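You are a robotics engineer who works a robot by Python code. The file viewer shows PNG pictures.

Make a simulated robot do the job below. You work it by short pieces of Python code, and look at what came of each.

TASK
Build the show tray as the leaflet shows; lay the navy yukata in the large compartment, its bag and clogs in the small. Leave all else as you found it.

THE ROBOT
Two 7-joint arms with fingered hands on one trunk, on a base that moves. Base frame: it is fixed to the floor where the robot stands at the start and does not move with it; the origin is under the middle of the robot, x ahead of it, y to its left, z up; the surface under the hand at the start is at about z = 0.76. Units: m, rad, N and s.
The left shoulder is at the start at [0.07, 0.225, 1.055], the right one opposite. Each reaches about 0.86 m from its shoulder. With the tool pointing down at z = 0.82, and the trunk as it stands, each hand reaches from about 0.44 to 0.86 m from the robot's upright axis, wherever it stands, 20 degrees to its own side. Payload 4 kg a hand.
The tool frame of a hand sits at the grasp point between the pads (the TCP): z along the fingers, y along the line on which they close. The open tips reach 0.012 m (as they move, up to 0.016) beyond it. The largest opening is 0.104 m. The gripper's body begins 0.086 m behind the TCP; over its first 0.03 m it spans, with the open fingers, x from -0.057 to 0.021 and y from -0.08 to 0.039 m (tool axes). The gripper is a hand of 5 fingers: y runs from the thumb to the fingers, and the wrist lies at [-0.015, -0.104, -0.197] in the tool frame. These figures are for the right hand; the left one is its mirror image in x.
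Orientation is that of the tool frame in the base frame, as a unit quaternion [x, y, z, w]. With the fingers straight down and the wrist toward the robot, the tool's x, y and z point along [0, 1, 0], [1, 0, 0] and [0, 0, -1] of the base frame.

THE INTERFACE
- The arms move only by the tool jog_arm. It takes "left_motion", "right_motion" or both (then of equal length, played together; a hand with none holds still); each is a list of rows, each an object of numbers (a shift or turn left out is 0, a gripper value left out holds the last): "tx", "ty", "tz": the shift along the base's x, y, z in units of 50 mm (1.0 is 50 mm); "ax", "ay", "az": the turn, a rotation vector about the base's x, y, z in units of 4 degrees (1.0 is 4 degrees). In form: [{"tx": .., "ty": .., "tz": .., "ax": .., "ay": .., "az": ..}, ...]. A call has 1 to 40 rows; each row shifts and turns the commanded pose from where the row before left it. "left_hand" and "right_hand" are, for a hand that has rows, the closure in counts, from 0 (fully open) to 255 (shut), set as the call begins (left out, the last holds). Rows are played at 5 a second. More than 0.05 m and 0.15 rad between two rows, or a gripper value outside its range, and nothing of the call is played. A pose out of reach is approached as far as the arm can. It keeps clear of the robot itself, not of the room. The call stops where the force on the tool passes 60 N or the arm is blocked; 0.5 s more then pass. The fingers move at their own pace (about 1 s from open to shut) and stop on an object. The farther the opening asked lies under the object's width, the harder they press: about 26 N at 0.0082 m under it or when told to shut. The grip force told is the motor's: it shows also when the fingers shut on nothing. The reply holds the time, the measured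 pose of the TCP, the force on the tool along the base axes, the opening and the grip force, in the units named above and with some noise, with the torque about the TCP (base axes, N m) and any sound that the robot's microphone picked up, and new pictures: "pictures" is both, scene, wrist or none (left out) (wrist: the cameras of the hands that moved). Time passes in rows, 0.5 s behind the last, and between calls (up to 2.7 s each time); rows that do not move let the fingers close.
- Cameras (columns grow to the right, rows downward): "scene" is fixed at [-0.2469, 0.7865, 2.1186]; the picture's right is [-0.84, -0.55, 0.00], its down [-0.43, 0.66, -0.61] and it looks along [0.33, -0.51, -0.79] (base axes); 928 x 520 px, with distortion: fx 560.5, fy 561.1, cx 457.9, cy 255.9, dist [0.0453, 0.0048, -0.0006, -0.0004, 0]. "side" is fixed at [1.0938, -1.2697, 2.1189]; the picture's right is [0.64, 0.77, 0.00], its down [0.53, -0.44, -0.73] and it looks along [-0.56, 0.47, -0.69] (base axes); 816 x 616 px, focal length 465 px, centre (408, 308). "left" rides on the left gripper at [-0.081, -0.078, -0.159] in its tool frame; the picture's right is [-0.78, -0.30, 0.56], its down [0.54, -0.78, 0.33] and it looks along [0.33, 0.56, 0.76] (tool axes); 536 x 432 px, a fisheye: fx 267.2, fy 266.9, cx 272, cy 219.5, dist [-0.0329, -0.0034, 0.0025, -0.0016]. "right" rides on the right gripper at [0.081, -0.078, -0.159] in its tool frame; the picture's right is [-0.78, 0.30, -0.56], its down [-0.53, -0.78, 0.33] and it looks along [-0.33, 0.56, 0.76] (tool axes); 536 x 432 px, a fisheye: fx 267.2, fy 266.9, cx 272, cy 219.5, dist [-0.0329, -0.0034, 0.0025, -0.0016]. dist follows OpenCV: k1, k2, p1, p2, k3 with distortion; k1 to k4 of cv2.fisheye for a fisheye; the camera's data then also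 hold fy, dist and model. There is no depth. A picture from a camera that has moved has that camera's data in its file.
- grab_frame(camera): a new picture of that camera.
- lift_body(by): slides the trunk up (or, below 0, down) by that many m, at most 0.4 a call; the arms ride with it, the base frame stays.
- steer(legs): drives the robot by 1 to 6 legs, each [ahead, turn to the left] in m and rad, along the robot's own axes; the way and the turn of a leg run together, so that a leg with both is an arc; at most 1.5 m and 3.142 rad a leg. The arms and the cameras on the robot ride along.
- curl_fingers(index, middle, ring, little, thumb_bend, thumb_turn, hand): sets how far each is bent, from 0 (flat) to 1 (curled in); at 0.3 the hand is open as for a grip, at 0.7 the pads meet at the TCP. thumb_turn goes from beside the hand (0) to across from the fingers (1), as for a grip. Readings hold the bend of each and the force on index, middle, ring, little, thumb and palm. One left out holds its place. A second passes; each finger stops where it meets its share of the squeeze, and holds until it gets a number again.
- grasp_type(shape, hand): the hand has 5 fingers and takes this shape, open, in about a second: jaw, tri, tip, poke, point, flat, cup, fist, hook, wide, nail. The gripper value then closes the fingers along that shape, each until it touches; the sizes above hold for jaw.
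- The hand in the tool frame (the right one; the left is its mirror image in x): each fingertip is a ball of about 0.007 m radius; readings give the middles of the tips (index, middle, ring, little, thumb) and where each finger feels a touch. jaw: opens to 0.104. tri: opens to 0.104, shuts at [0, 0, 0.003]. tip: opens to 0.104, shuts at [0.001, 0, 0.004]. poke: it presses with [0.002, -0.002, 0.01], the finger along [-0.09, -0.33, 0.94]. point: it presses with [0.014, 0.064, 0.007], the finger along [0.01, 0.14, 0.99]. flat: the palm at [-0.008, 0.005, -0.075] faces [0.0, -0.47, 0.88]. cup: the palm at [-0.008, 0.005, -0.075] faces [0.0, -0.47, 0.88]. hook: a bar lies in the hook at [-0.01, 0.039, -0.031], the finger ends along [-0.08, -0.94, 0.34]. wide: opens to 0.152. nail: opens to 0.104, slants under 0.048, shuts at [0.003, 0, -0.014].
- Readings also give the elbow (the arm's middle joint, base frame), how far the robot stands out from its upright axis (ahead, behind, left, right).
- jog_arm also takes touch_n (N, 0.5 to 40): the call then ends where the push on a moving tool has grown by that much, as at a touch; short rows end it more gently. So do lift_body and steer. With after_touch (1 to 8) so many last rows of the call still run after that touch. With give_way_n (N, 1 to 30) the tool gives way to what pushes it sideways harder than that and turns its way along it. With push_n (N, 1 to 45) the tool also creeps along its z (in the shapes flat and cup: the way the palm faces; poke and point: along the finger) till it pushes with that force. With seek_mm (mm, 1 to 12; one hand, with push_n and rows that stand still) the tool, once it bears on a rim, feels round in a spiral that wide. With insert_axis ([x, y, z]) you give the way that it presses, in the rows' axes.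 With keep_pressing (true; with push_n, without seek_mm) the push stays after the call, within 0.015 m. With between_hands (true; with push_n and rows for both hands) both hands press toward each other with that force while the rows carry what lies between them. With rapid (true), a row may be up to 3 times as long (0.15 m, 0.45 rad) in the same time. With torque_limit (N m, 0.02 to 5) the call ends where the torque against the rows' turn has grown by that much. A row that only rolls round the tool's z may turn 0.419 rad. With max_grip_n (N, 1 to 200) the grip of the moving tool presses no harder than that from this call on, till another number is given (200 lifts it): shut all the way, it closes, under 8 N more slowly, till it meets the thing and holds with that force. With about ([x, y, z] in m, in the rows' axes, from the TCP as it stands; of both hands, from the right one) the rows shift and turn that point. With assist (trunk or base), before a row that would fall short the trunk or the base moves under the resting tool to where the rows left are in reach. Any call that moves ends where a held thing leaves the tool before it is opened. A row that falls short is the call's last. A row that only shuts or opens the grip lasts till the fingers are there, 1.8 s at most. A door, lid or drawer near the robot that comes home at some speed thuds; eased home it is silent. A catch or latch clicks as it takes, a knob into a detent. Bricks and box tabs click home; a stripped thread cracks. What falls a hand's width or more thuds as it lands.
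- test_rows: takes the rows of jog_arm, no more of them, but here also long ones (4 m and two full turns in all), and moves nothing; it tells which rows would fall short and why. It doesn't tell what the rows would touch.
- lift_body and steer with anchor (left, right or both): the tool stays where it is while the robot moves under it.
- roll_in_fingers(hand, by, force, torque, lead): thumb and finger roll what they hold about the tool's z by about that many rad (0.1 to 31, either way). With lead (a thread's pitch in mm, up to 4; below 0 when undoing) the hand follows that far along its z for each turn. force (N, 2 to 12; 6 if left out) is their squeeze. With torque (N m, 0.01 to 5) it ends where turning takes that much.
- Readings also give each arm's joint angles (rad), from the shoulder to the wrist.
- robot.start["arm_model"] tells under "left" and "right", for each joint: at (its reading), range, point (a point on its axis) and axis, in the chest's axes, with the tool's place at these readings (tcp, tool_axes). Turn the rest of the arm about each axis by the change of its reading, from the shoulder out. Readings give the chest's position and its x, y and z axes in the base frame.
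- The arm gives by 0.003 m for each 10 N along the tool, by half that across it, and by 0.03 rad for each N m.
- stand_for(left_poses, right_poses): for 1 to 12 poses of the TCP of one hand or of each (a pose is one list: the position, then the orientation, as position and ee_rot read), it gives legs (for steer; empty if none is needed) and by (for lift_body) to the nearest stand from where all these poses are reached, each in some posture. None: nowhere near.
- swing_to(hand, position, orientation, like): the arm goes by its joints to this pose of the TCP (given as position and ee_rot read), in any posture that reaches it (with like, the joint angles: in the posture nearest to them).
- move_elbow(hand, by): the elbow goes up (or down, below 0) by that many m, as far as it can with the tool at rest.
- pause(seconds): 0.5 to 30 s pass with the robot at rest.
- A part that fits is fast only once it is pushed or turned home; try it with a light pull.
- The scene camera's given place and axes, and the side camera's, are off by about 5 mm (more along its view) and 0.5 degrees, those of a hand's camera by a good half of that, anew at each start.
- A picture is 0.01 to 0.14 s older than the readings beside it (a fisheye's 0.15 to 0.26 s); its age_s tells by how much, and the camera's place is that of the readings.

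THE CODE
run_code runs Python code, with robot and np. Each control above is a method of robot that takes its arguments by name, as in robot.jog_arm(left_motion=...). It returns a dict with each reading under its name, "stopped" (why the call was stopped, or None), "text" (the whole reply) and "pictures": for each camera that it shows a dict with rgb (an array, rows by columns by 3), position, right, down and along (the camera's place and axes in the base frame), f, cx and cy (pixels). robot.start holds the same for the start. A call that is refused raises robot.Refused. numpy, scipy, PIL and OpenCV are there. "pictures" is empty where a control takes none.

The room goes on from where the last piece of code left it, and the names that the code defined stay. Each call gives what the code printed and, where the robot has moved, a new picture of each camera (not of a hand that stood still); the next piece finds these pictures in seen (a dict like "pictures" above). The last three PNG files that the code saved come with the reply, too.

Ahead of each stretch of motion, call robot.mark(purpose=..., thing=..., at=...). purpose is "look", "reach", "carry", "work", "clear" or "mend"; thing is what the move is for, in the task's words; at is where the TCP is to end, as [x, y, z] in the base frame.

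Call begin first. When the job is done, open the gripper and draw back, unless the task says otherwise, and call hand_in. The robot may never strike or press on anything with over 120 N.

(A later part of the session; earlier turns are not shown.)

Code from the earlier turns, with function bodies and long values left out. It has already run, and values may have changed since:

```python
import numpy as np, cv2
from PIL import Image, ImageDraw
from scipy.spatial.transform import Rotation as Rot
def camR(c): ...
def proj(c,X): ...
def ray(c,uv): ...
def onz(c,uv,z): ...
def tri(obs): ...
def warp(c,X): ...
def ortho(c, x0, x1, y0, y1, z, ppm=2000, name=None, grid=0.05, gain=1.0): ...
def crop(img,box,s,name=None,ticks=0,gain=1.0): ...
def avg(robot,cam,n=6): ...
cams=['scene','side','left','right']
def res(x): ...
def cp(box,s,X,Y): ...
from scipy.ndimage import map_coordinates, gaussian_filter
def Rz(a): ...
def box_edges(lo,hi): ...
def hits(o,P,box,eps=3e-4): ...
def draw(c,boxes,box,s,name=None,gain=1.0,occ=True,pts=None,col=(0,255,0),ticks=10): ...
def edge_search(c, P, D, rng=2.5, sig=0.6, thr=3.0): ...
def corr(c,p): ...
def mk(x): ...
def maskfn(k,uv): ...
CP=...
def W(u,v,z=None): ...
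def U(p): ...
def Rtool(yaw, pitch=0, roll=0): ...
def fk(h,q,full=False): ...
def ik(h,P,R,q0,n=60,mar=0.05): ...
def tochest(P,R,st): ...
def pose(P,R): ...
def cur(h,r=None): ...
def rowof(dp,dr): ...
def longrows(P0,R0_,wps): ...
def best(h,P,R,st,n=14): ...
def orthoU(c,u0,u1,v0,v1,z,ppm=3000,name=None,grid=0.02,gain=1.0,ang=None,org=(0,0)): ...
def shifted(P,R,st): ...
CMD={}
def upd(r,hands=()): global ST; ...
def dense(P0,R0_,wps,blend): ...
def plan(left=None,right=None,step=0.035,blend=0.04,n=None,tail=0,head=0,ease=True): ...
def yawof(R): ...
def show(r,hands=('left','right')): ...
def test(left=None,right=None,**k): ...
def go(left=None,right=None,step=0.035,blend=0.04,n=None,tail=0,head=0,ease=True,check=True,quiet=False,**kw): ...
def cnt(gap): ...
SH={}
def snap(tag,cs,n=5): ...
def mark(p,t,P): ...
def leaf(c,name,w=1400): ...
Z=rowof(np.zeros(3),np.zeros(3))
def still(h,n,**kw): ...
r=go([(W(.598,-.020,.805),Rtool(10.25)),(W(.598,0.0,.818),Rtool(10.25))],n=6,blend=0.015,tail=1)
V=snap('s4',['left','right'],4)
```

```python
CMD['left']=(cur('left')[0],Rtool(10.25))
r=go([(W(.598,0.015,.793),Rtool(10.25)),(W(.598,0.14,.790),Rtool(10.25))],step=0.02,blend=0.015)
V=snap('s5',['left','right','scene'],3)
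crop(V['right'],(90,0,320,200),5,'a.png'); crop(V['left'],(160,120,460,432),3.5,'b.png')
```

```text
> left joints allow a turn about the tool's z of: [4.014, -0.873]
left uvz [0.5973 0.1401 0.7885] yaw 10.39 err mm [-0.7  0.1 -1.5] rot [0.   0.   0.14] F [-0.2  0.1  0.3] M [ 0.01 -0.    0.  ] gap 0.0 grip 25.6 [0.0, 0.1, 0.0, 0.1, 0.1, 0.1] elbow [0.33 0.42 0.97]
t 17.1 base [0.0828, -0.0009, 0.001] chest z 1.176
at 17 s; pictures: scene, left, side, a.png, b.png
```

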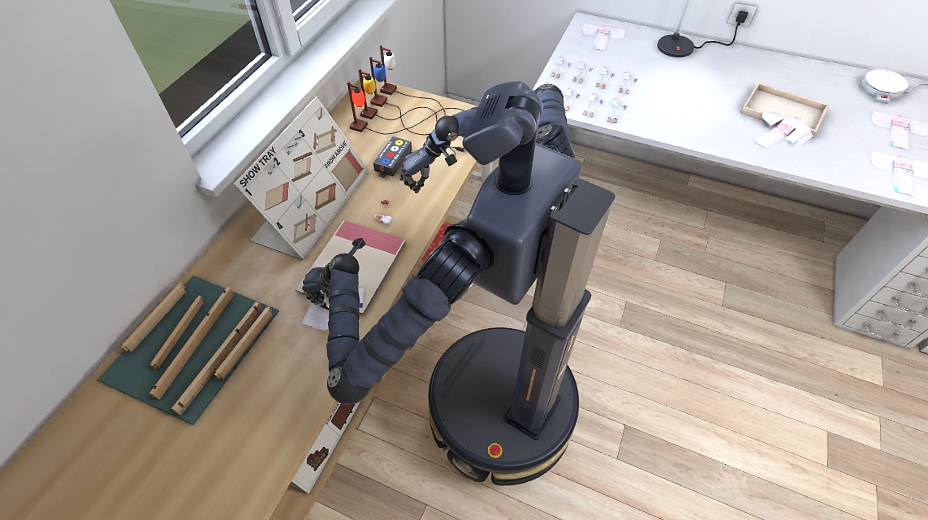

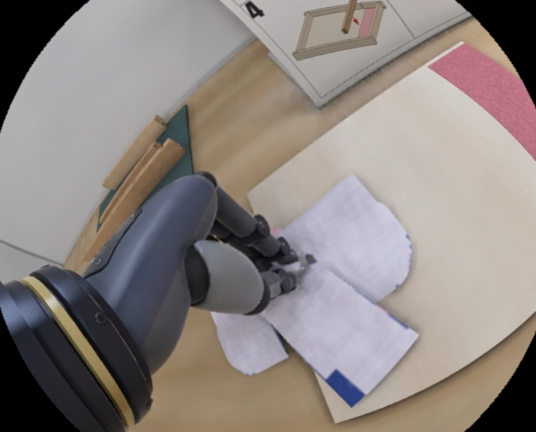

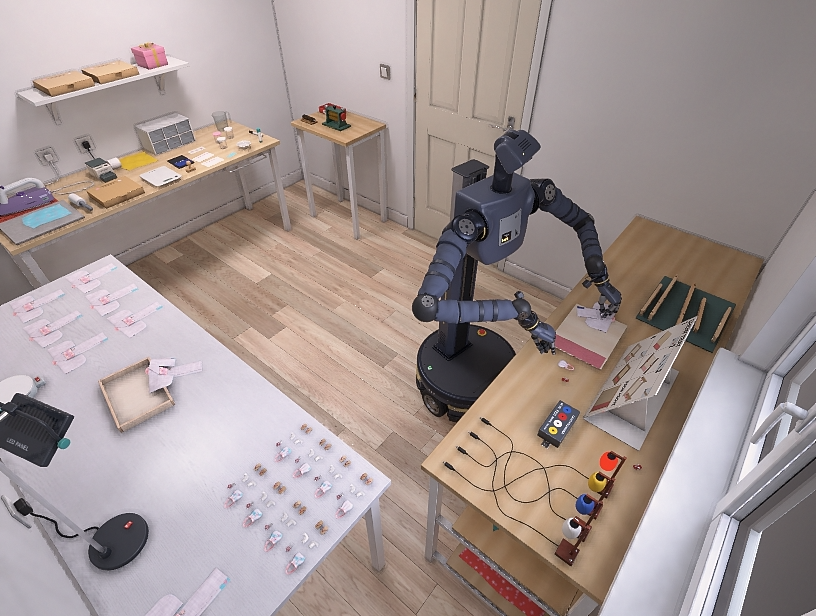

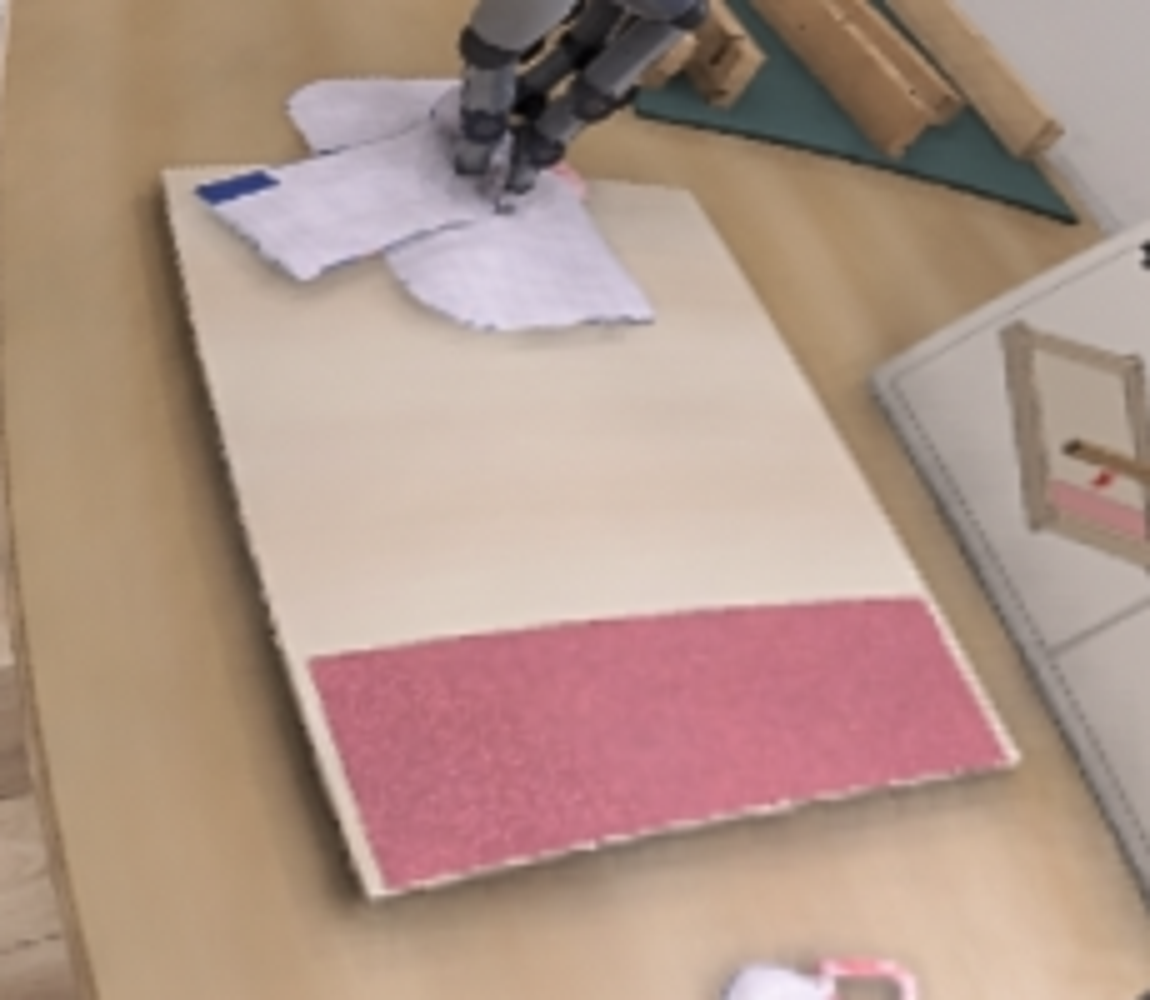

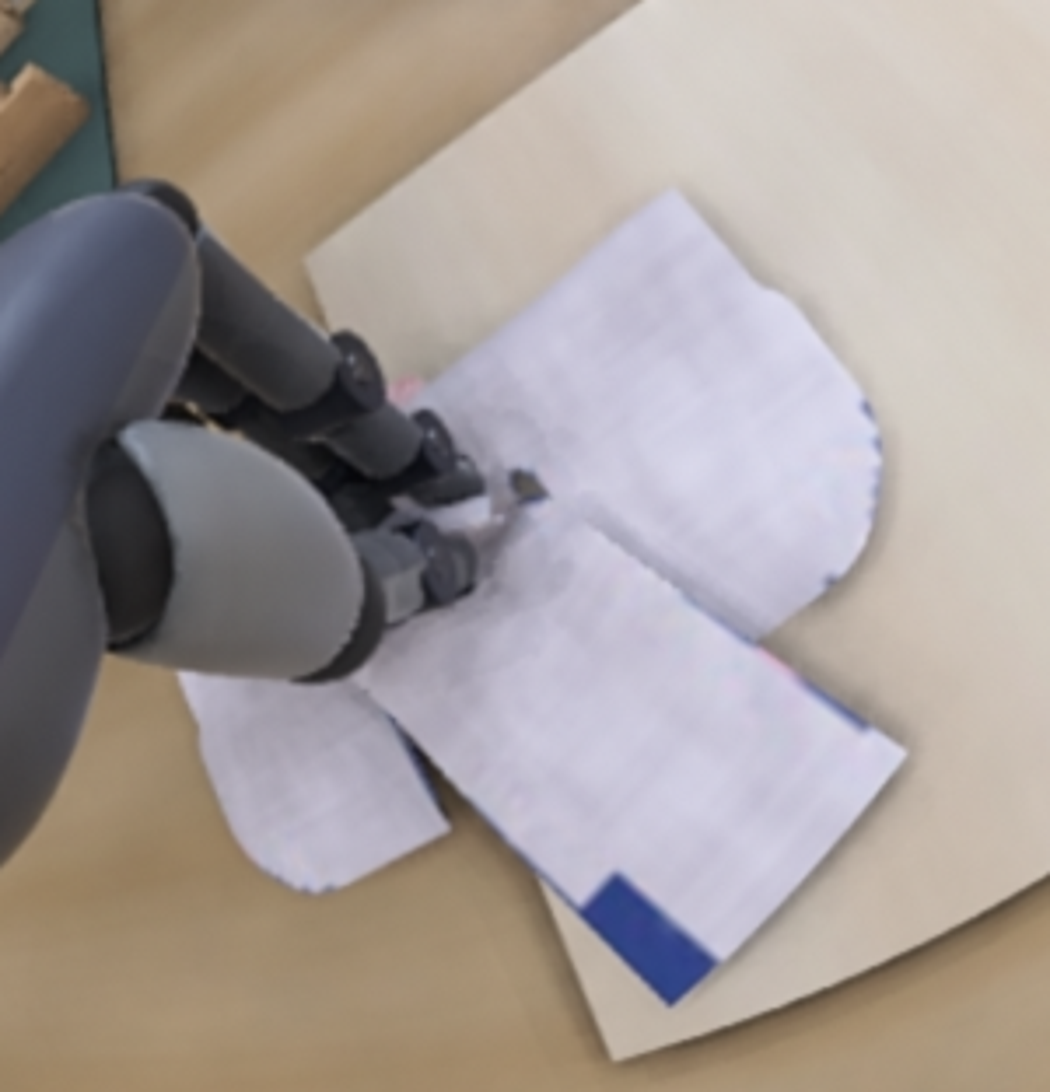

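```python
r=go([(W(.598,0.205,.789),Rtool(10.25)),(W(.598,0.26,.782),Rtool(10.25)),(W(.598,0.315,.780),Rtool(10.25))],step=0.025,blend=0.02)
r=still('left',5,push_n=2.5)
mark('clear','navy yukata',W(.598,.315,.83))
r=still('left',5,push_n=2.5,left_hand=cnt(0.045))
print(r['left_fingertips'])
V=snap('s6',['left'],3)
crop(V['left'],(160,120,460,432),3.5,'b.png')
```

```text
> left joints allow a turn about the tool's z of: [0.349, -2.269]
left uvz [0.5985 0.3151 0.7793] yaw 10.39 err mm [ 0.5  0.1 -0.7] rot [0.   0.   0.14] F [ 0.6 -0.8  0.2] M [0.01 0.01 0.01] gap 0.0 grip 26.0 [0.1, 0.0, 0.1, 0.1, 0.1, 0.1] elbow [0.27 0.5  1.11]
t 19.6 base [0.0828, -0.0009, 0.001] chest z 1.1764
  > left joints allow a turn about the tool's z of: [0.349, -2.269]
left uvz [0.5972 0.3152 0.7763] yaw 10.39 err mm [-0.8  0.2 -3.7] rot [0.   0.   0.14] F [-0.2 -0.3  2.2] M [-0.03  0.01  0.01] gap 0.0 grip 25.6 [0.0, 0.0, 0.0, 0.0, 0.0, 0.0] elbow [0.27 0.5  1.1 ]
t 20.7 base [0.0828, -0.0009, 0.001] chest z 1.1765
  > left joints allow a turn about the tool's z of: [0.349, -2.269]
left uvz [0.598  0.3134 0.7734] yaw 10.39 err mm [ 0.8 -1.8 -2.9] rot [ 0.16 -0.01  0.14] F [0.5 0.8 3.2] M [-0.    0.03  0.03] gap 0.0453 grip 0.1 [0.0, 0.0, 0.0, 0.0, 0.0, 0.1] elbow [0.27 0.5  1.1 ]
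t 22.6 base [0.0828, -0.0009, 0.001] chest z 1.1765
[[-0.0059, 0.0291, 0.0038], [0.0114, 0.0291, 0.0044], [0.0286, 0.03, -0.0002], [0.0438, 0.0321, -0.0118], [0.0004, -0.0318, 0.0035]]
at 23 s; pictures: scene, left, side, b.png
```

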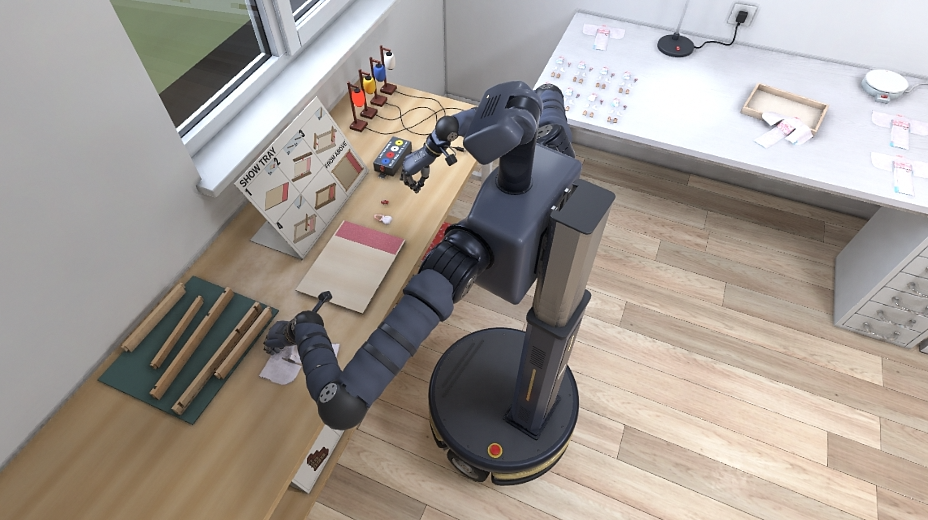

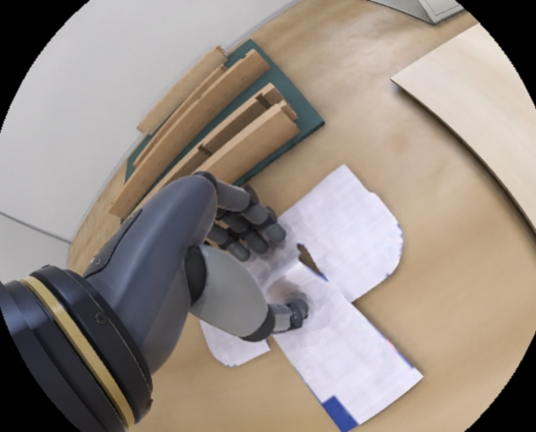

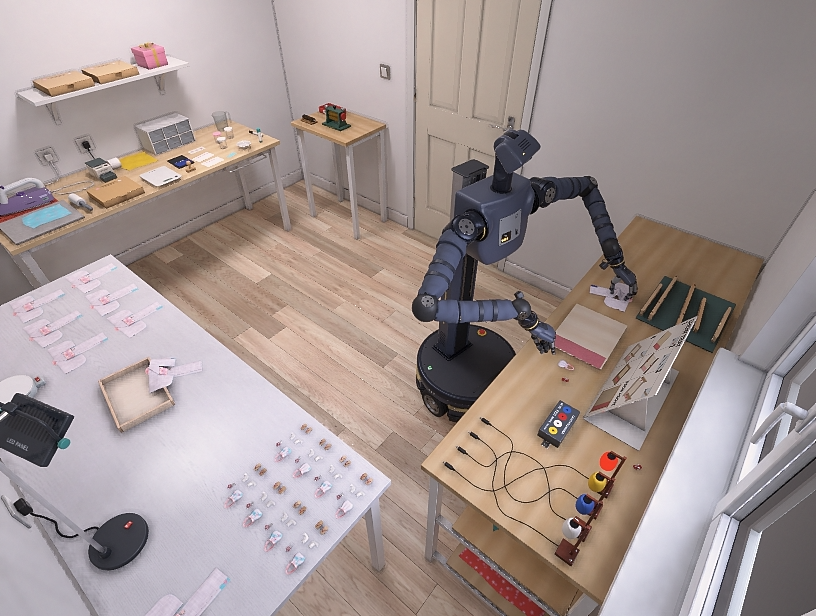

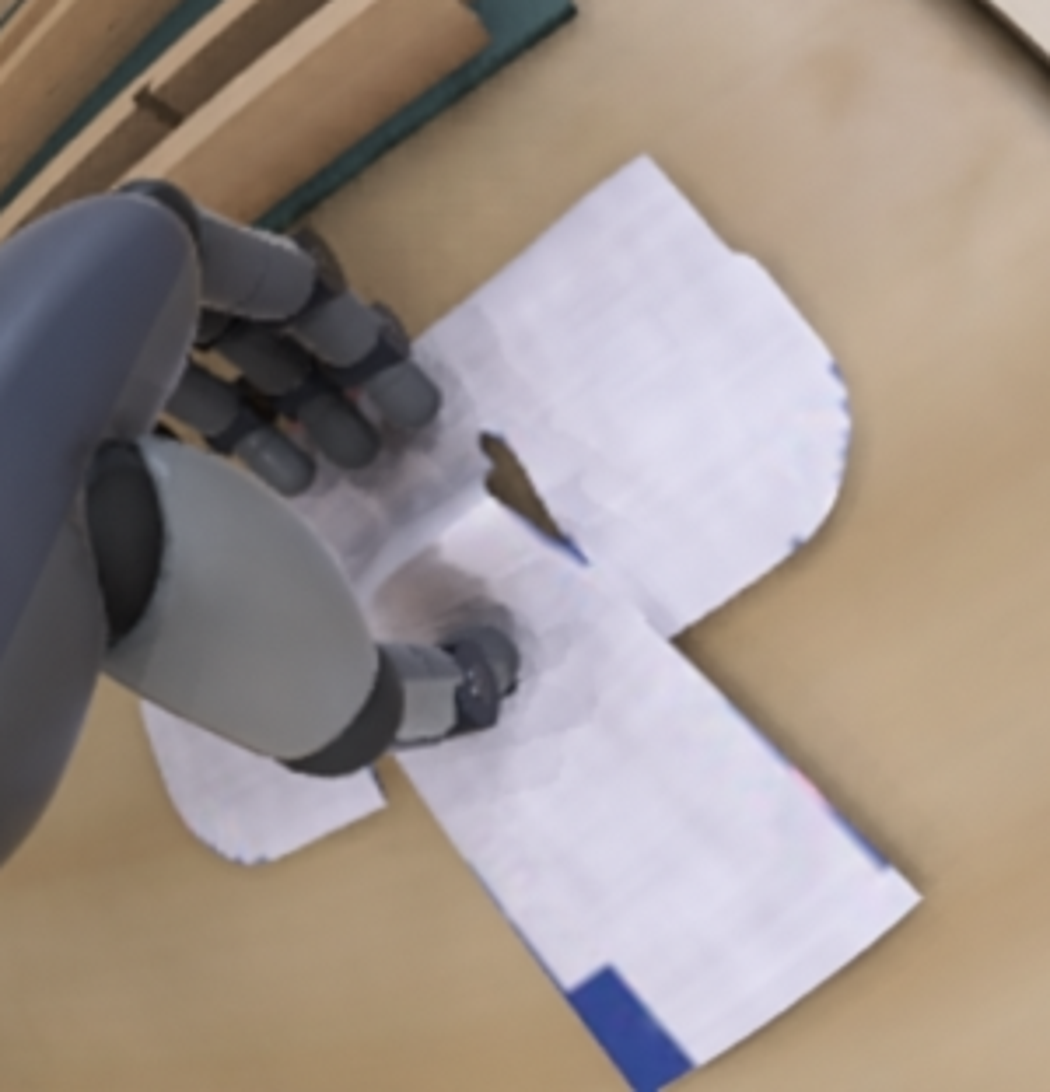

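```python
c1=corr(SH['s4_right'],CP['right']); c2=corr(SH['s4_left'],CP['left']); st=SH['s4_left']['st']
Pt,Rt=cur('left',st)
for nm,a,b in [('thumb IP disc',(590,300),(448,565)),('index PIP disc',(733,282),(358,372)),('index DIP disc',(667,338),(433,440))]:
    X,e=tri([(c1,cp((100,0),5,*a)),(c2,cp((160,120),3.5,*b))]); print(nm,Rt.T@(X-Pt),e)
Pg=W(.742,.46,.845)
mark('reach','back long rail',W(.744,.47,.782))
r=go([(W(.598,.315,.83),Rtool(10.25)),(W(.70,.42,.855),Rtool(9.7)),(Pg,Rtool(9.7))],blend=0.03,tail=1)
V=snap('s7',['left','scene','side'],8)
crop(V['left'],(150,0,450,330),4.2,'b.png',ticks=20)
```

```text
thumb IP disc [-0.0124 -0.017  -0.0124] [array([-1.2, -0.5]), array([ 0.6, -2.8])]
index PIP disc [-0.0153  0.0202 -0.0267] [array([-1.7, -0.3]), array([-0. , -3.7])]
index DIP disc [-0.0136  0.0136 -0.0013] [array([-1.5, -0.4]), array([ 0.2, -3.2])]
  > left joints allow a turn about the tool's z of: [0.873, -2.094]
left uvz [0.7415 0.4608 0.8441] yaw 9.66 err mm [-0.5  0.8 -0.9] rot [ 0.03  0.32 -0.04] F [0.8 0.6 0.6] M [-0.01 -0.01  0.01] gap 0.0453 grip 0.1 [0.0, 0.0, 0.1, 0.0, 0.0, 0.0] elbow [0.33 0.48 1.07]
t 25.2 base [0.0828, -0.0009, 0.001] chest z 1.1764
at 25 s; pictures: scene, left, side, b.png
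```

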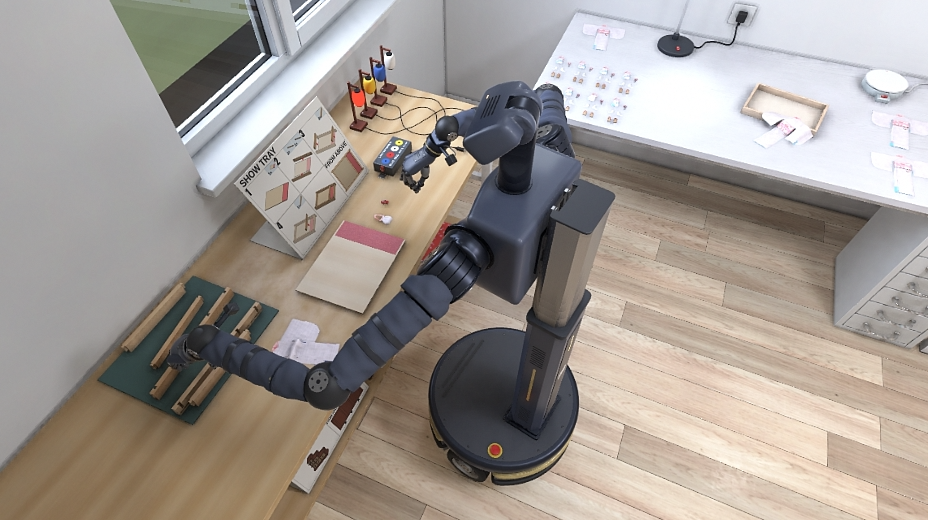

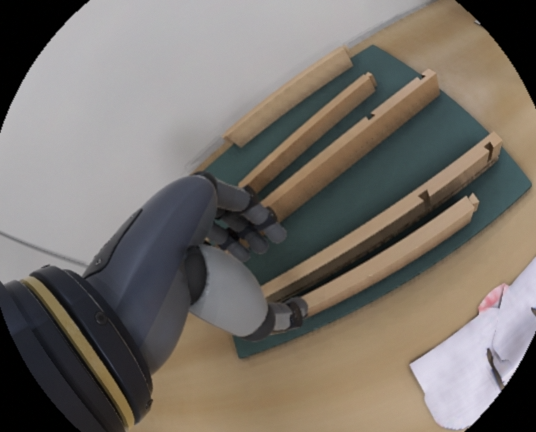

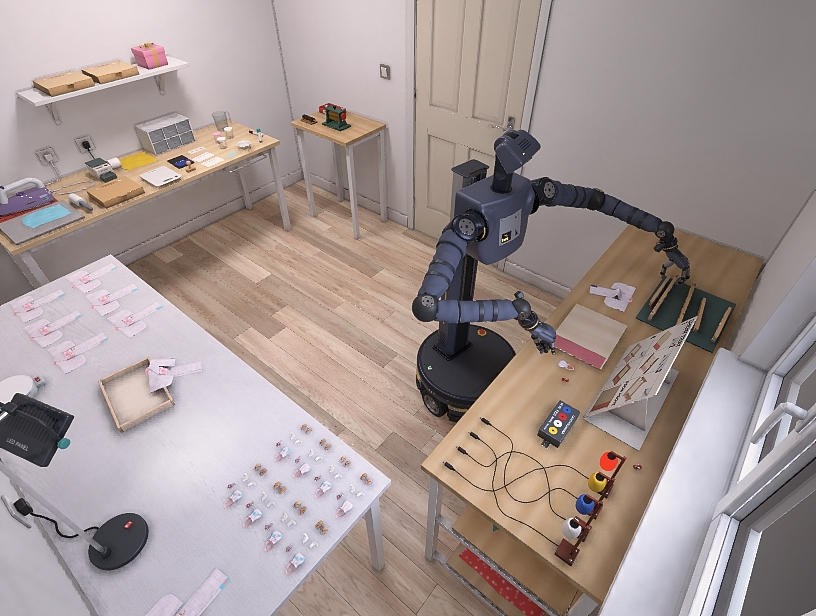

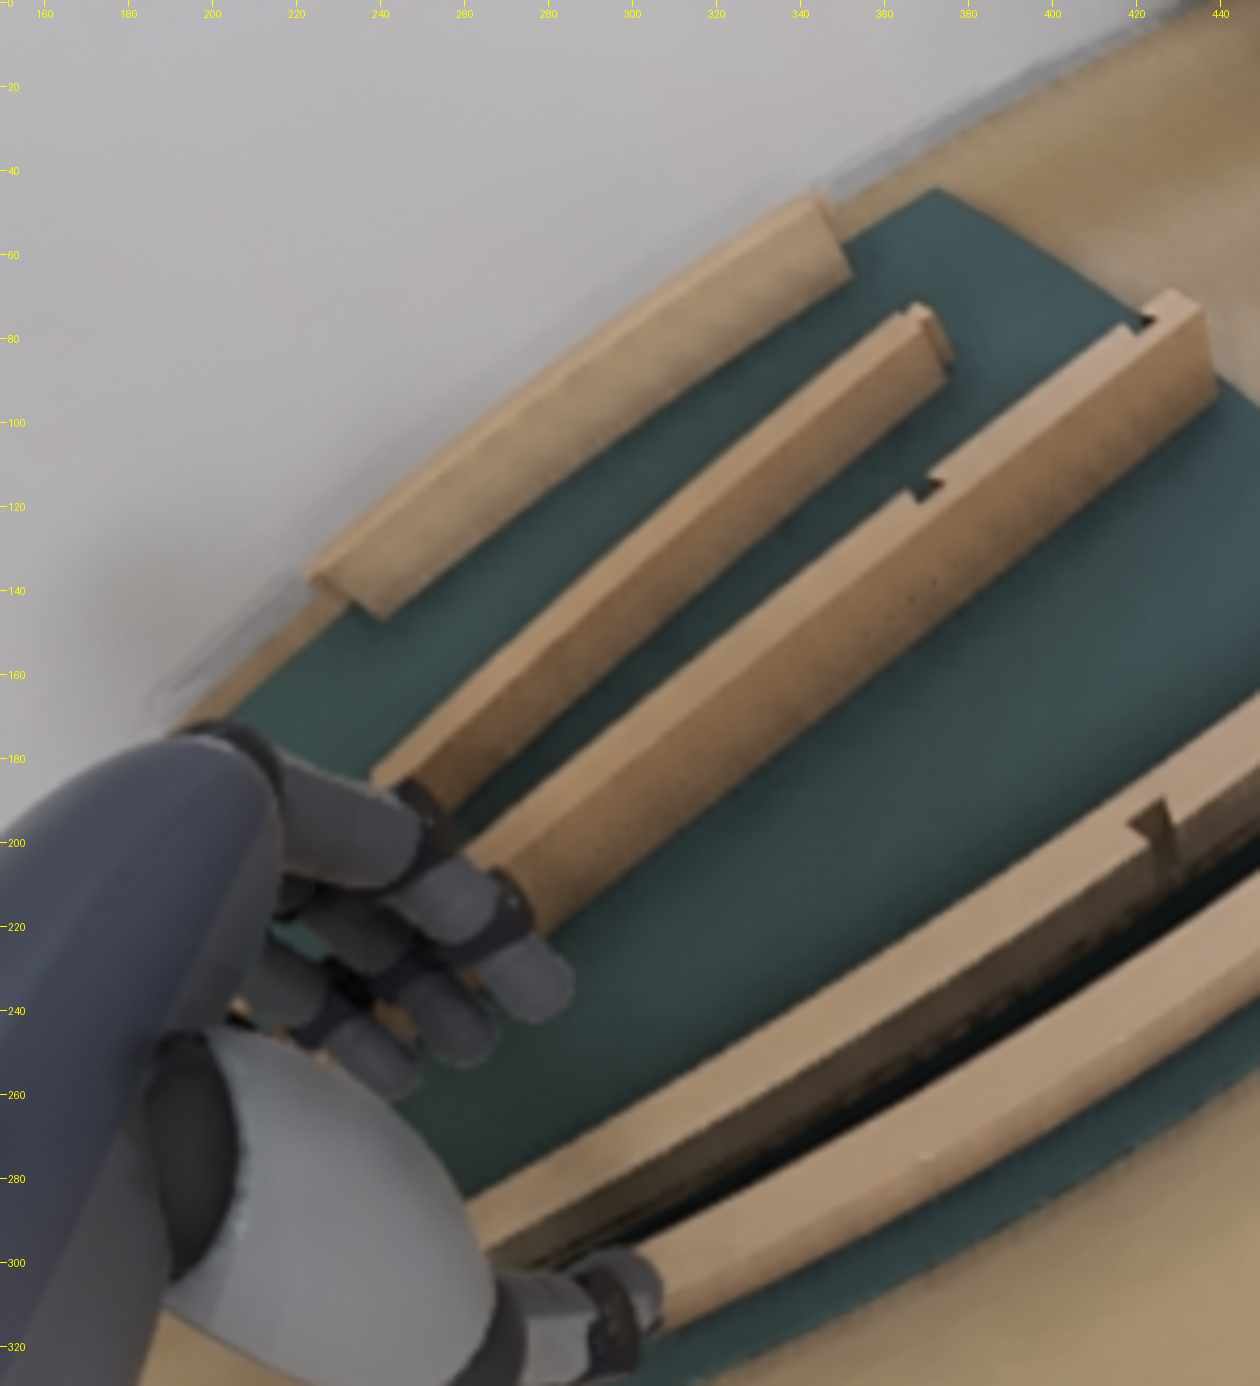

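```python
lib5=r'''
from scipy.ndimage import binary_dilation, binary_opening
from scipy.spatial import cKDTree
def getmask(c):
    if '_mask' not in c:
        a=gaussian_filter(c['rgb'].astype(float),(.7,.7,0)); R,G,Bl=a[...,0],a[...,1],a[...,2]; L=a.mean(-1)
        warm=(R-Bl)/(R+Bl+1); green=(G-R)/(G+R+1)
        m=((L<150)&(warm<0.075)&((green<0.05)|((Bl-G)/(Bl+G+1)>0.05)))|((L>=150)&(Bl>G+4)&(Bl>R-9))
        m=binary_opening(m,np.ones((4,4)))|(a.max(-1)<10)
        c['_mask']=binary_dilation(m,np.ones((3,3)),iterations=3)
    return c['_mask']
def part(n,g):
    th=g['th']; E=[]; BX=[]
    def prism(lo,hi,skip=()):
        BX.append((lo,hi)); return box_edges(lo,hi)
    if n in('L1','L2'):
        s=-1 if n=='L1' else 1; L=g['Ll']/2; H=g['H']
        BX.append(((-th/2,-L,0),(th/2,L,H))); xi=s*th/2; xo=-xi
        ys=[-g['se'],g['sd'],g['se']]; wm=g['wm']/2; wb=g['wb']/2; xb=xi-s*g['ds']
        E+=[((xo,-L,H),(xo,L,H)),((xo,-L,0),(xo,L,0)),((xi,-L,0),(xi,L,0))]
        cuts=[-L]+[y+e*wm for y in ys for e in(-1,1)]+[L]
        E+=[((xi,cuts[i],H),(xi,cuts[i+1],H)) for i in range(0,8,2)]
        for y in(-L,L): E+=[((xi,y,0),(xi,y,H)),((xo,y,0),(xo,y,H)),((xi,y,H),(xo,y,H)),((xi,y,0),(xo,y,0))]
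        for y in ys:
            E+=[((xb,y-wb,H),(xb,y+wb,H))]
            for e in(-1,1): E+=[((xi,y+e*wm,H),(xb,y+e*wb,H)),((xi,y+e*wm,H-0.018),(xi,y+e*wm,H))]
    elif n in('E1','E2','D'):
        L=g['Le']/2; H=g['Hd'] if n=='D' else g['H']
        BX.append(((-th/2,-L,0),(th/2,L,H)))
        for x in(-th/2,th/2):
            E+=[((x,-L,H),(x,L,H)),((x,-L,0),(x,L,0)),((x,-L,0),(x,-L,H)),((x,L,0),(x,L,H))]
        for e in(-1,1):
            y=e*(L+g['lt']); w=g['wt']/2; wn=g['wn']/2
            BX.append(((-wn,min(y,e*L),H-0.02),(wn,max(y,e*L),H)))
            E+=[((-w,y,H),(w,y,H))]
            for f in(-1,1): E+=[((f*w,y,H-0.016),(f*w,y,H)),((f*w,y,H),(f*wn,e*L,H))]
    elif n=='base':
        a,b,h=g['bw']/2,g['bl']/2,g['hb']; BX.append(((-a,-b,h-0.004),(a,b,h)))
        E+=[((-a,-b,h),(-a,b,h)),((a,-b,h),(a,b,h)),((-a,b,h),(a,b,h)),((-a,-b,h),(a,-b,h))]
        f=g['fw']/2; y=g['fy']; h=h+g['fh']
        E+=[((-f,y,h),(f,y,h)),((-f,-b,h),(-f,y,h)),((f,-b,h),(f,y,h))]
    elif n=='mat':
        a,b,h=g['mw']/2,g['ml']/2,g['tm']
        E+=[((a,-b,h),(a,b,h)),((-a,-b,h/2),(-a,b,h/2)),((-a,b,h/2),(a,b,h/2)),((-a,-b,h/2),(a,-b,h/2))]
    return np.array(E,float),BX
def opose(g,key):
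    # key: pose name; params key.x,.y,.a and optional .z,.rx,.ry ; ONMAT decides the rest height
    z=g['zt']+(g['tm'] if key in ONMAT else 0)+g.get(key+'.z',0)
    R=Rz(g[key+'.a'])
    if key+'.rx' in g: R=R@Rot.from_rotvec([g[key+'.rx'],g[key+'.ry'],0]).as_matrix()
    return R,np.array([g[key+'.x'],g[key+'.y'],z])
def camof(g,tag):
    c=SH[tag]; k=c['cam']; p=np.array([g['%s.c%d'%(k,i)]+g.get('%s.n%d'%(tag,i),0) for i in range(6)])
    c2={a:c[a] for a in('position','right','down','along','f','cx','cy','fy','dist','model') if a in c}
    return corr(c2,p)
def camimg(g,tag):
    c=dict(SH[tag]); c.update(camof(g,tag)); return c
def objs(g,tag):
    return [(key.split('@')[0],key)+opose(g,key) for key in IMG[tag]]
def samples(g,tag,sp=4.0):
    c=camof(g,tag); o=c['position']; O=objs(g,tag); PP={n:part(n,g) for n,_,_,_ in O}
    boxes=[(R,t,lo,hi) for n,key,R,t in O for lo,hi in PP[n][1]]
    S=[];Pw=[];Dw=[]
    for oi,(n,key,R,t) in enumerate(O):
        for ei,(p,q) in enumerate(PP[n][0]):
            s=np.linspace(0,1,200); P=(p+s[:,None]*(q-p))@R.T+t
            if ((P-o)@c['along']).max()<0.02: continue
            uv=proj(c,P); al=np.r_[0,np.cumsum(np.linalg.norm(np.diff(uv,axis=0),axis=1))]
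            if al[-1]<1 or al[-1]>3000: continue
            m=max(1,int(al[-1]/1.0)); aa=(np.arange(m)+.5)/m*al[-1]; ss=np.interp(aa,al,s)
            use=np.zeros(m,bool); inner=np.where((aa>1.9)&(aa<al[-1]-1.9))[0]
            if len(inner): 
                stp=int(sp) if al[-1]>40 else 2
                use[inner[(len(inner)-1)%stp//2::stp]]=True
            S.append(np.c_[np.full(m,oi),np.full(m,ei),ss,use]); Pw.append((p+ss[:,None]*(q-p))@R.T+t); Dw.append(np.tile(R@(q-p)/np.linalg.norm(q-p),(m,1)))
    S=np.concatenate(S);Pw=np.concatenate(Pw);Dw=np.concatenate(Dw)
    v=((Pw-o)@c['along'])>0.02
    for b in boxes: v&=~hits(o,Pw,b,1e-4)
    uv=proj(c,Pw); H,W_=SH[tag]['rgb'].shape[:2]
    v&=(uv[:,0]>4)&(uv[:,0]<W_-5)&(uv[:,1]>4)&(uv[:,1]<H-5)
    return S[v],Pw[v],Dw[v],uv[v]
def gather(g,tag,rng,sep=2.6):
    S,Pw,Dw,uv=samples(g,tag); 
    if len(S)==0: return None
    eid=S[:,0]*1000+S[:,1]; tr=cKDTree(uv); use=S[:,3]>0
    c=SH[tag]; cc=camof(g,tag)
    tv=proj(cc,Pw+Dw*1e-4)-uv; tv/=np.linalg.norm(tv,axis=1,keepdims=True)
    for i in np.where(use)[0]:
        for j in tr.query_ball_point(uv[i],sep):
            if eid[j]!=eid[i] and (abs(tv[i]@tv[j])>0.8 or np.linalg.norm(uv[i]-uv[j])<1.8): use[i]=False;break
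    m=getmask(c); use&=~m[np.round(uv[:,1]).astype(int),np.round(uv[:,0]).astype(int)]
    for (a,b,c_,d) in EXCL.get(tag,[]): use&=~((uv[:,0]>a)&(uv[:,0]<c_)&(uv[:,1]>b)&(uv[:,1]<d))
    S,uv,tv=S[use],uv[use],tv[use]
    if len(S)==0: return None
    if '_sp' not in c:
        from scipy.ndimage import spline_filter
        a=gaussian_filter(c['rgb'].astype(float),(.5,.5,0)); c['_sp']=[spline_filter(a[...,k],3) for k in range(3)]
    n=np.stack([-tv[:,1],tv[:,0]],1); s=np.arange(-rng-2,rng+2.01,0.125); prof=0
    for k in(-1,0,1):
        Q=uv[:,None,:]+s[None,:,None]*n[:,None,:]+k*0.8*tv[:,None,:]
        prof=prof+np.stack([map_coordinates(c['_sp'][ch],[Q[...,1],Q[...,0]],order=3,mode='nearest',prefilter=False) for ch in range(3)],-1)/3
    gr=np.zeros(prof.shape[:2]); gr[:,4:-4]=np.linalg.norm(prof[:,8:]-prof[:,:-8],axis=-1)
    pk=np.zeros_like(gr,bool); pk[:,1:-1]=(gr[:,1:-1]>=gr[:,2:])&(gr[:,1:-1]>=gr[:,:-2]); pk&=np.abs(s)<=rng+1e-6
    i=(gr*pk*np.exp(-0.5*(s/rng)**2)).argmax(1); k=np.arange(len(i)); st=(gr*pk)[k,i]; ok=st>6
    i=np.clip(i,13,len(s)-14); Ia=prof[k,i-12].mean(-1); Ib=prof[k,i+12].mean(-1); con=(Ia-Ib)/(Ia+Ib+1)
    return dict(S=S[ok],uv=(uv+s[i][:,None]*n)[ok],n=n[ok],w=np.minimum(st/22,1)[ok],con=con[ok])
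def resid(g,tag,M,PP=None):
    c=camof(g,tag); P=np.zeros((len(M['S']),3)); S=M['S']
    for oi,(n,key,R,t) in enumerate(objs(g,tag)):
        k=S[:,0]==oi
        if not k.any(): continue
        E=(PP[n] if PP else part(n,g))[0][S[k,1].astype(int)]; P[k]=(E[:,0]+S[k,2:3]*(E[:,1]-E[:,0]))@R.T+t
    return ((proj(c,P)-M['uv'])*M['n']).sum(1)+g[SH[tag]['cam']+'.b']*M['con']
SHAPE=['th','H','Ll','Le','Hd','se','sd','wm','wb','ds','lt','wt','wn','bw','bl','hb','fw','fy','fh','mw','ml','tm']
def fit(g,tags,free,prior,rngs=(2.5,1.5,1.2),sig=0.35,extra=None,verbose=True,wt={}):
    g=dict(g); ns=['L1','L2','E1','E2','D','base','mat']
    for rng in rngs:
        MM={t:gather(g,t,rng) for t in tags}; MM={t:m for t,m in MM.items() if m is not None and len(m['S'])>3}
        for it in range(3):
            PP={n:part(n,g) for n in ns}; r0={t:resid(g,t,m,PP) for t,m in MM.items()}
            J={t:np.zeros((len(r0[t]),len(free))) for t in MM}
            e0=extra(g) if extra else np.zeros(0); Je=np.zeros((len(e0),len(free)))
            for j,k in enumerate(free):
                g2=dict(g); g2[k]+=1e-5; P2={n:part(n,g2) for n in ns} if k in SHAPE else PP; pre=k.rsplit('.',1)[0]
                for t,m in MM.items():
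                    if '.' not in k or pre==t or pre==SH[t]['cam'] or pre in IMG[t] or pre in LINK: J[t][:,j]=(resid(g2,t,m,P2)-r0[t])/1e-5
                if extra: Je[:,j]=(extra(g2)-e0)/1e-5
            A=[Je];b=[e0]
            for t,m in MM.items():
                w=m['w']/sig/np.sqrt(1+(r0[t]/0.4)**2)*wt.get(t,1.0); A.append(J[t]*w[:,None]); b.append(r0[t]*w)
            pw=np.array([1/prior[k][1] if k in prior else 1/0.05 for k in free]); pr=np.array([g[k]-prior[k][0] if k in prior else 0 for k in free])
            A=np.vstack(A+[np.diag(pw)]); b=np.concatenate(b+[pr*pw]); Hh=A.T@A; d=-np.linalg.solve(Hh,A.T@b)
            for j,k in enumerate(free): g[k]+=d[j]
    sd_=dict(zip(free,np.sqrt(np.diag(np.linalg.inv(Hh)))))
    if verbose: print({t:(len(m['S']),round(float(np.median(np.abs(resid(g,t,m)))),2)) for t,m in MM.items()})
    return g,sd_
def overlay(g,tag,box,s,name,gain=1.0,every=2):
    c=SH[tag]; im=crop(c,box,s,None,10 if box[2]-box[0]<220 else 20,gain); d=ImageDraw.Draw(im)
    S,Pw,Dw,uv=samples(g,tag)
    for u,w in (uv[::every]-np.array(box[:2])+.5)*s: d.ellipse([u-.9,w-.9,u+.9,w+.9],fill=(0,255,0))
    if name: im.save(name)
    return im
def addimg(tag,keys):
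    IMG[tag]=keys
    if SH[tag]['cam'] in('left','right'):
        for i in range(6):
            G['%s.n%d'%(tag,i)]=0.; PRI['%s.n%d'%(tag,i)]=(0,0.0005 if i<3 else 0.001)
def nkeys(tags): return ['%s.n%d'%(t,i) for t in tags for i in range(6) if '%s.n0'%t in G]
def pk(key,six=False): return [key+'.'+a for a in (('x','y','a','z','rx','ry') if six else 'xya')]
def pp(g,key): 
    u=U([g[key+'.x'],g[key+'.y']]); return '%s u %.4f v %.4f yaw %.2f'%(key,u[0],u[1],np.degrees(g[key+'.a']))+(' z %.4f rx %.2f ry %.2f'%(g[key+'.z'],np.degrees(g[key+'.rx']),np.degrees(g[key+'.ry'])) if key+'.rx' in g else '')
'''
open('lib5.py','w').write(lib5); exec(lib5)
G=dict(zt=0.76,tm=0.003,th=0.012,H=0.036,Ll=0.333,Le=0.208,Hd=0.025,se=0.150,sd=-0.0715,wm=0.006,wb=0.009,ds=0.006,lt=0.0055,wt=0.008,wn=0.0055,bw=0.218,bl=0.288,hb=0.009,fw=0.208,fy=-0.078,fh=0.0005,mw=0.3,ml=0.36)
PRI={k:(v,0.003) for k,v in G.items()}; PRI['fh']=(0.0005,0.0005)
for k in cams:
    for i in range(6):
        G['%s.c%d'%(k,i)]=CP[k][i]; s=0.6 if k in('left','right') else 1
        PRI['%s.c%d'%(k,i)]=(0,(0.004 if i<3 else 0.006)*s)
    G[k+'.b']=0.; PRI[k+'.b']=(0,0.5)
for n,(a,b,c) in dict(E1=(0.6378,0.4745,9.2),L1=(0.663,0.535,9.8),L2=(0.754,0.541,14.6),D=(0.816,0.545,17.3),E2=(0.899,0.550,9.6),base=(0.578,0.108,11.95),mat=(0.7653,0.5485,9.6)).items():
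    G[n+'@0.x'],G[n+'@0.y'],G[n+'@0.a']=a,b,np.radians(c)
ONMAT={n+'@0' for n in ['E1','L1','L2','D','E2']}; IMG={}; EXCL={}; LINK=set()
K0=[n+'@0' for n in ['E1','L1','L2','D','E2','base','mat']]
tags0=['s0_scene','s0_side','s0_left','s0_right','s1_left','s1_right','s2_left','s2_right','s4_left','s5_left','s5_right','s6_left','s7_left','s7_scene','s7_side']
for t in tags0: addimg(t,K0)
for t in ['s0_side','s7_side']: EXCL[t]=[(650,312,699,345)]
import time; t0=time.time()
camk=['%s.c%d'%(k,i) for k in cams for i in range(6)]; bk=[k+'.b' for k in cams]
G,SD=fit(G,tags0,camk+nkeys(tags0)+[a for k in K0 for a in pk(k)]+['zt'],PRI,rngs=(3,2))
G,SD=fit(G,tags0,camk+bk+nkeys(tags0)+[a for k in K0 for a in pk(k)]+['zt']+SHAPE,PRI,rngs=(2,1.5,1.2))
print(time.time()-t0)
print({k:(round(G[k]*1000,1),round(SD[k]*1000,2)) for k in ['zt']+SHAPE})
for k in cams: print(k,np.array([G['%s.c%d'%(k,i)] for i in range(6)]),round(G[k+'.b'],2))
for k in K0: print(pp(G,k))
overlay(G,'s7_left',(330,30,536,260),6.5,'a.png',gain=1.2); overlay(G,'s6_left',(110,20,536,240),3.6,'b.png'); overlay(G,'s2_left',(230,100,536,432),4,'c.png')
```

```text
{'s0_scene': (429, 0.11), 's0_side': (102, 0.11), 's0_left': (421, 0.13), 's0_right': (354, 0.14), 's1_left': (483, 0.18), 's1_right': (288, 0.12), 's2_left': (221, 0.12), 's2_right': (130, 0.14), 's4_left': (305, 0.11), 's5_left': (281, 0.1), 's5_right': (193, 0.17), 's6_left': (443, 0.15), 's7_left': (820, 0.22), 's7_scene': (342, 0.11), 's7_side': (122, 0.11)}
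{'s0_scene': (458, 0.07), 's0_side': (100, 0.1), 's0_left': (416, 0.07), 's0_right': (355, 0.08), 's1_left': (481, 0.09), 's1_right': (275, 0.08), 's2_left': (251, 0.11), 's2_right': (134, 0.12), 's4_left': (311, 0.06), 's5_left': (291, 0.04), 's5_right': (194, 0.08), 's6_left': (465, 0.07), 's7_left': (825, 0.1), 's7_scene': (347, 0.06), 's7_side': (119, 0.11)}
20.255802392959595
{'zt': (np.float64(756.4), np.float64(1.41)), 'th': (np.float64(12.1), np.float64(0.07)), 'H': (np.float64(33.4), np.float64(0.06)), 'Ll': (np.float64(335.3), np.float64(0.47)), 'Le': (np.float64(210.4), np.float64(0.31)), 'Hd': (np.float64(23.0), np.float64(0.1)), 'se': (np.float64(150.9), np.float64(0.28)), 'sd': (np.float64(-71.7), np.float64(0.27)), 'wm': (np.float64(6.4), np.float64(0.21)), 'wb': (np.float64(9.5), np.float64(0.56)), 'ds': (np.float64(6.5), np.float64(0.13)), 'lt': (np.float64(5.9), np.float64(0.25)), 'wt': (np.float64(10.1), np.float64(0.56)), 'wn': (np.float64(4.3), np.float64(1.49)), 'bw': (np.float64(219.0), np.float64(0.19)), 'bl': (np.float64(289.1), np.float64(0.23)), 'hb': (np.float64(12.9), np.float64(0.24)), 'fw': (np.float64(209.4), np.float64(0.19)), 'fy': (np.float64(-78.1), np.float64(0.08)), 'fh': (np.float64(0.5), np.float64(0.08)), 'mw': (np.float64(299.7), np.float64(0.32)), 'ml': (np.float64(363.3), np.float64(0.34)), 'tm': (np.float64(9.5), np.float64(0.24))}
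scene [ 0.0013 -0.0059 -0.0041  0.0022  0.0039  0.0053] 0.02
side [ 0.0072 -0.0063  0.0025  0.     -0.0026 -0.0033] -0.06
left [-0.0017 -0.0017  0.0042  0.0023  0.0028  0.0043] 0.31
right [-0.0026 -0.0014 -0.0023  0.0005 -0.0025 -0.0013] -0.02
E1@0 u 0.7154 v 0.3571 yaw 9.43
L1@0 u 0.7515 v 0.4136 yaw 10.02
L2@0 u 0.8420 v 0.4032 yaw 14.81
D@0 u 0.9046 v 0.3978 yaw 17.37
E2@0 u 0.9880 v 0.3874 yaw 9.84
base@0 u 0.5910 v 0.0072 yaw 11.94
mat@0 u 0.8532 v 0.4084 yaw 9.78
at 25 s; pictures: a.png, b.png, c.png
```

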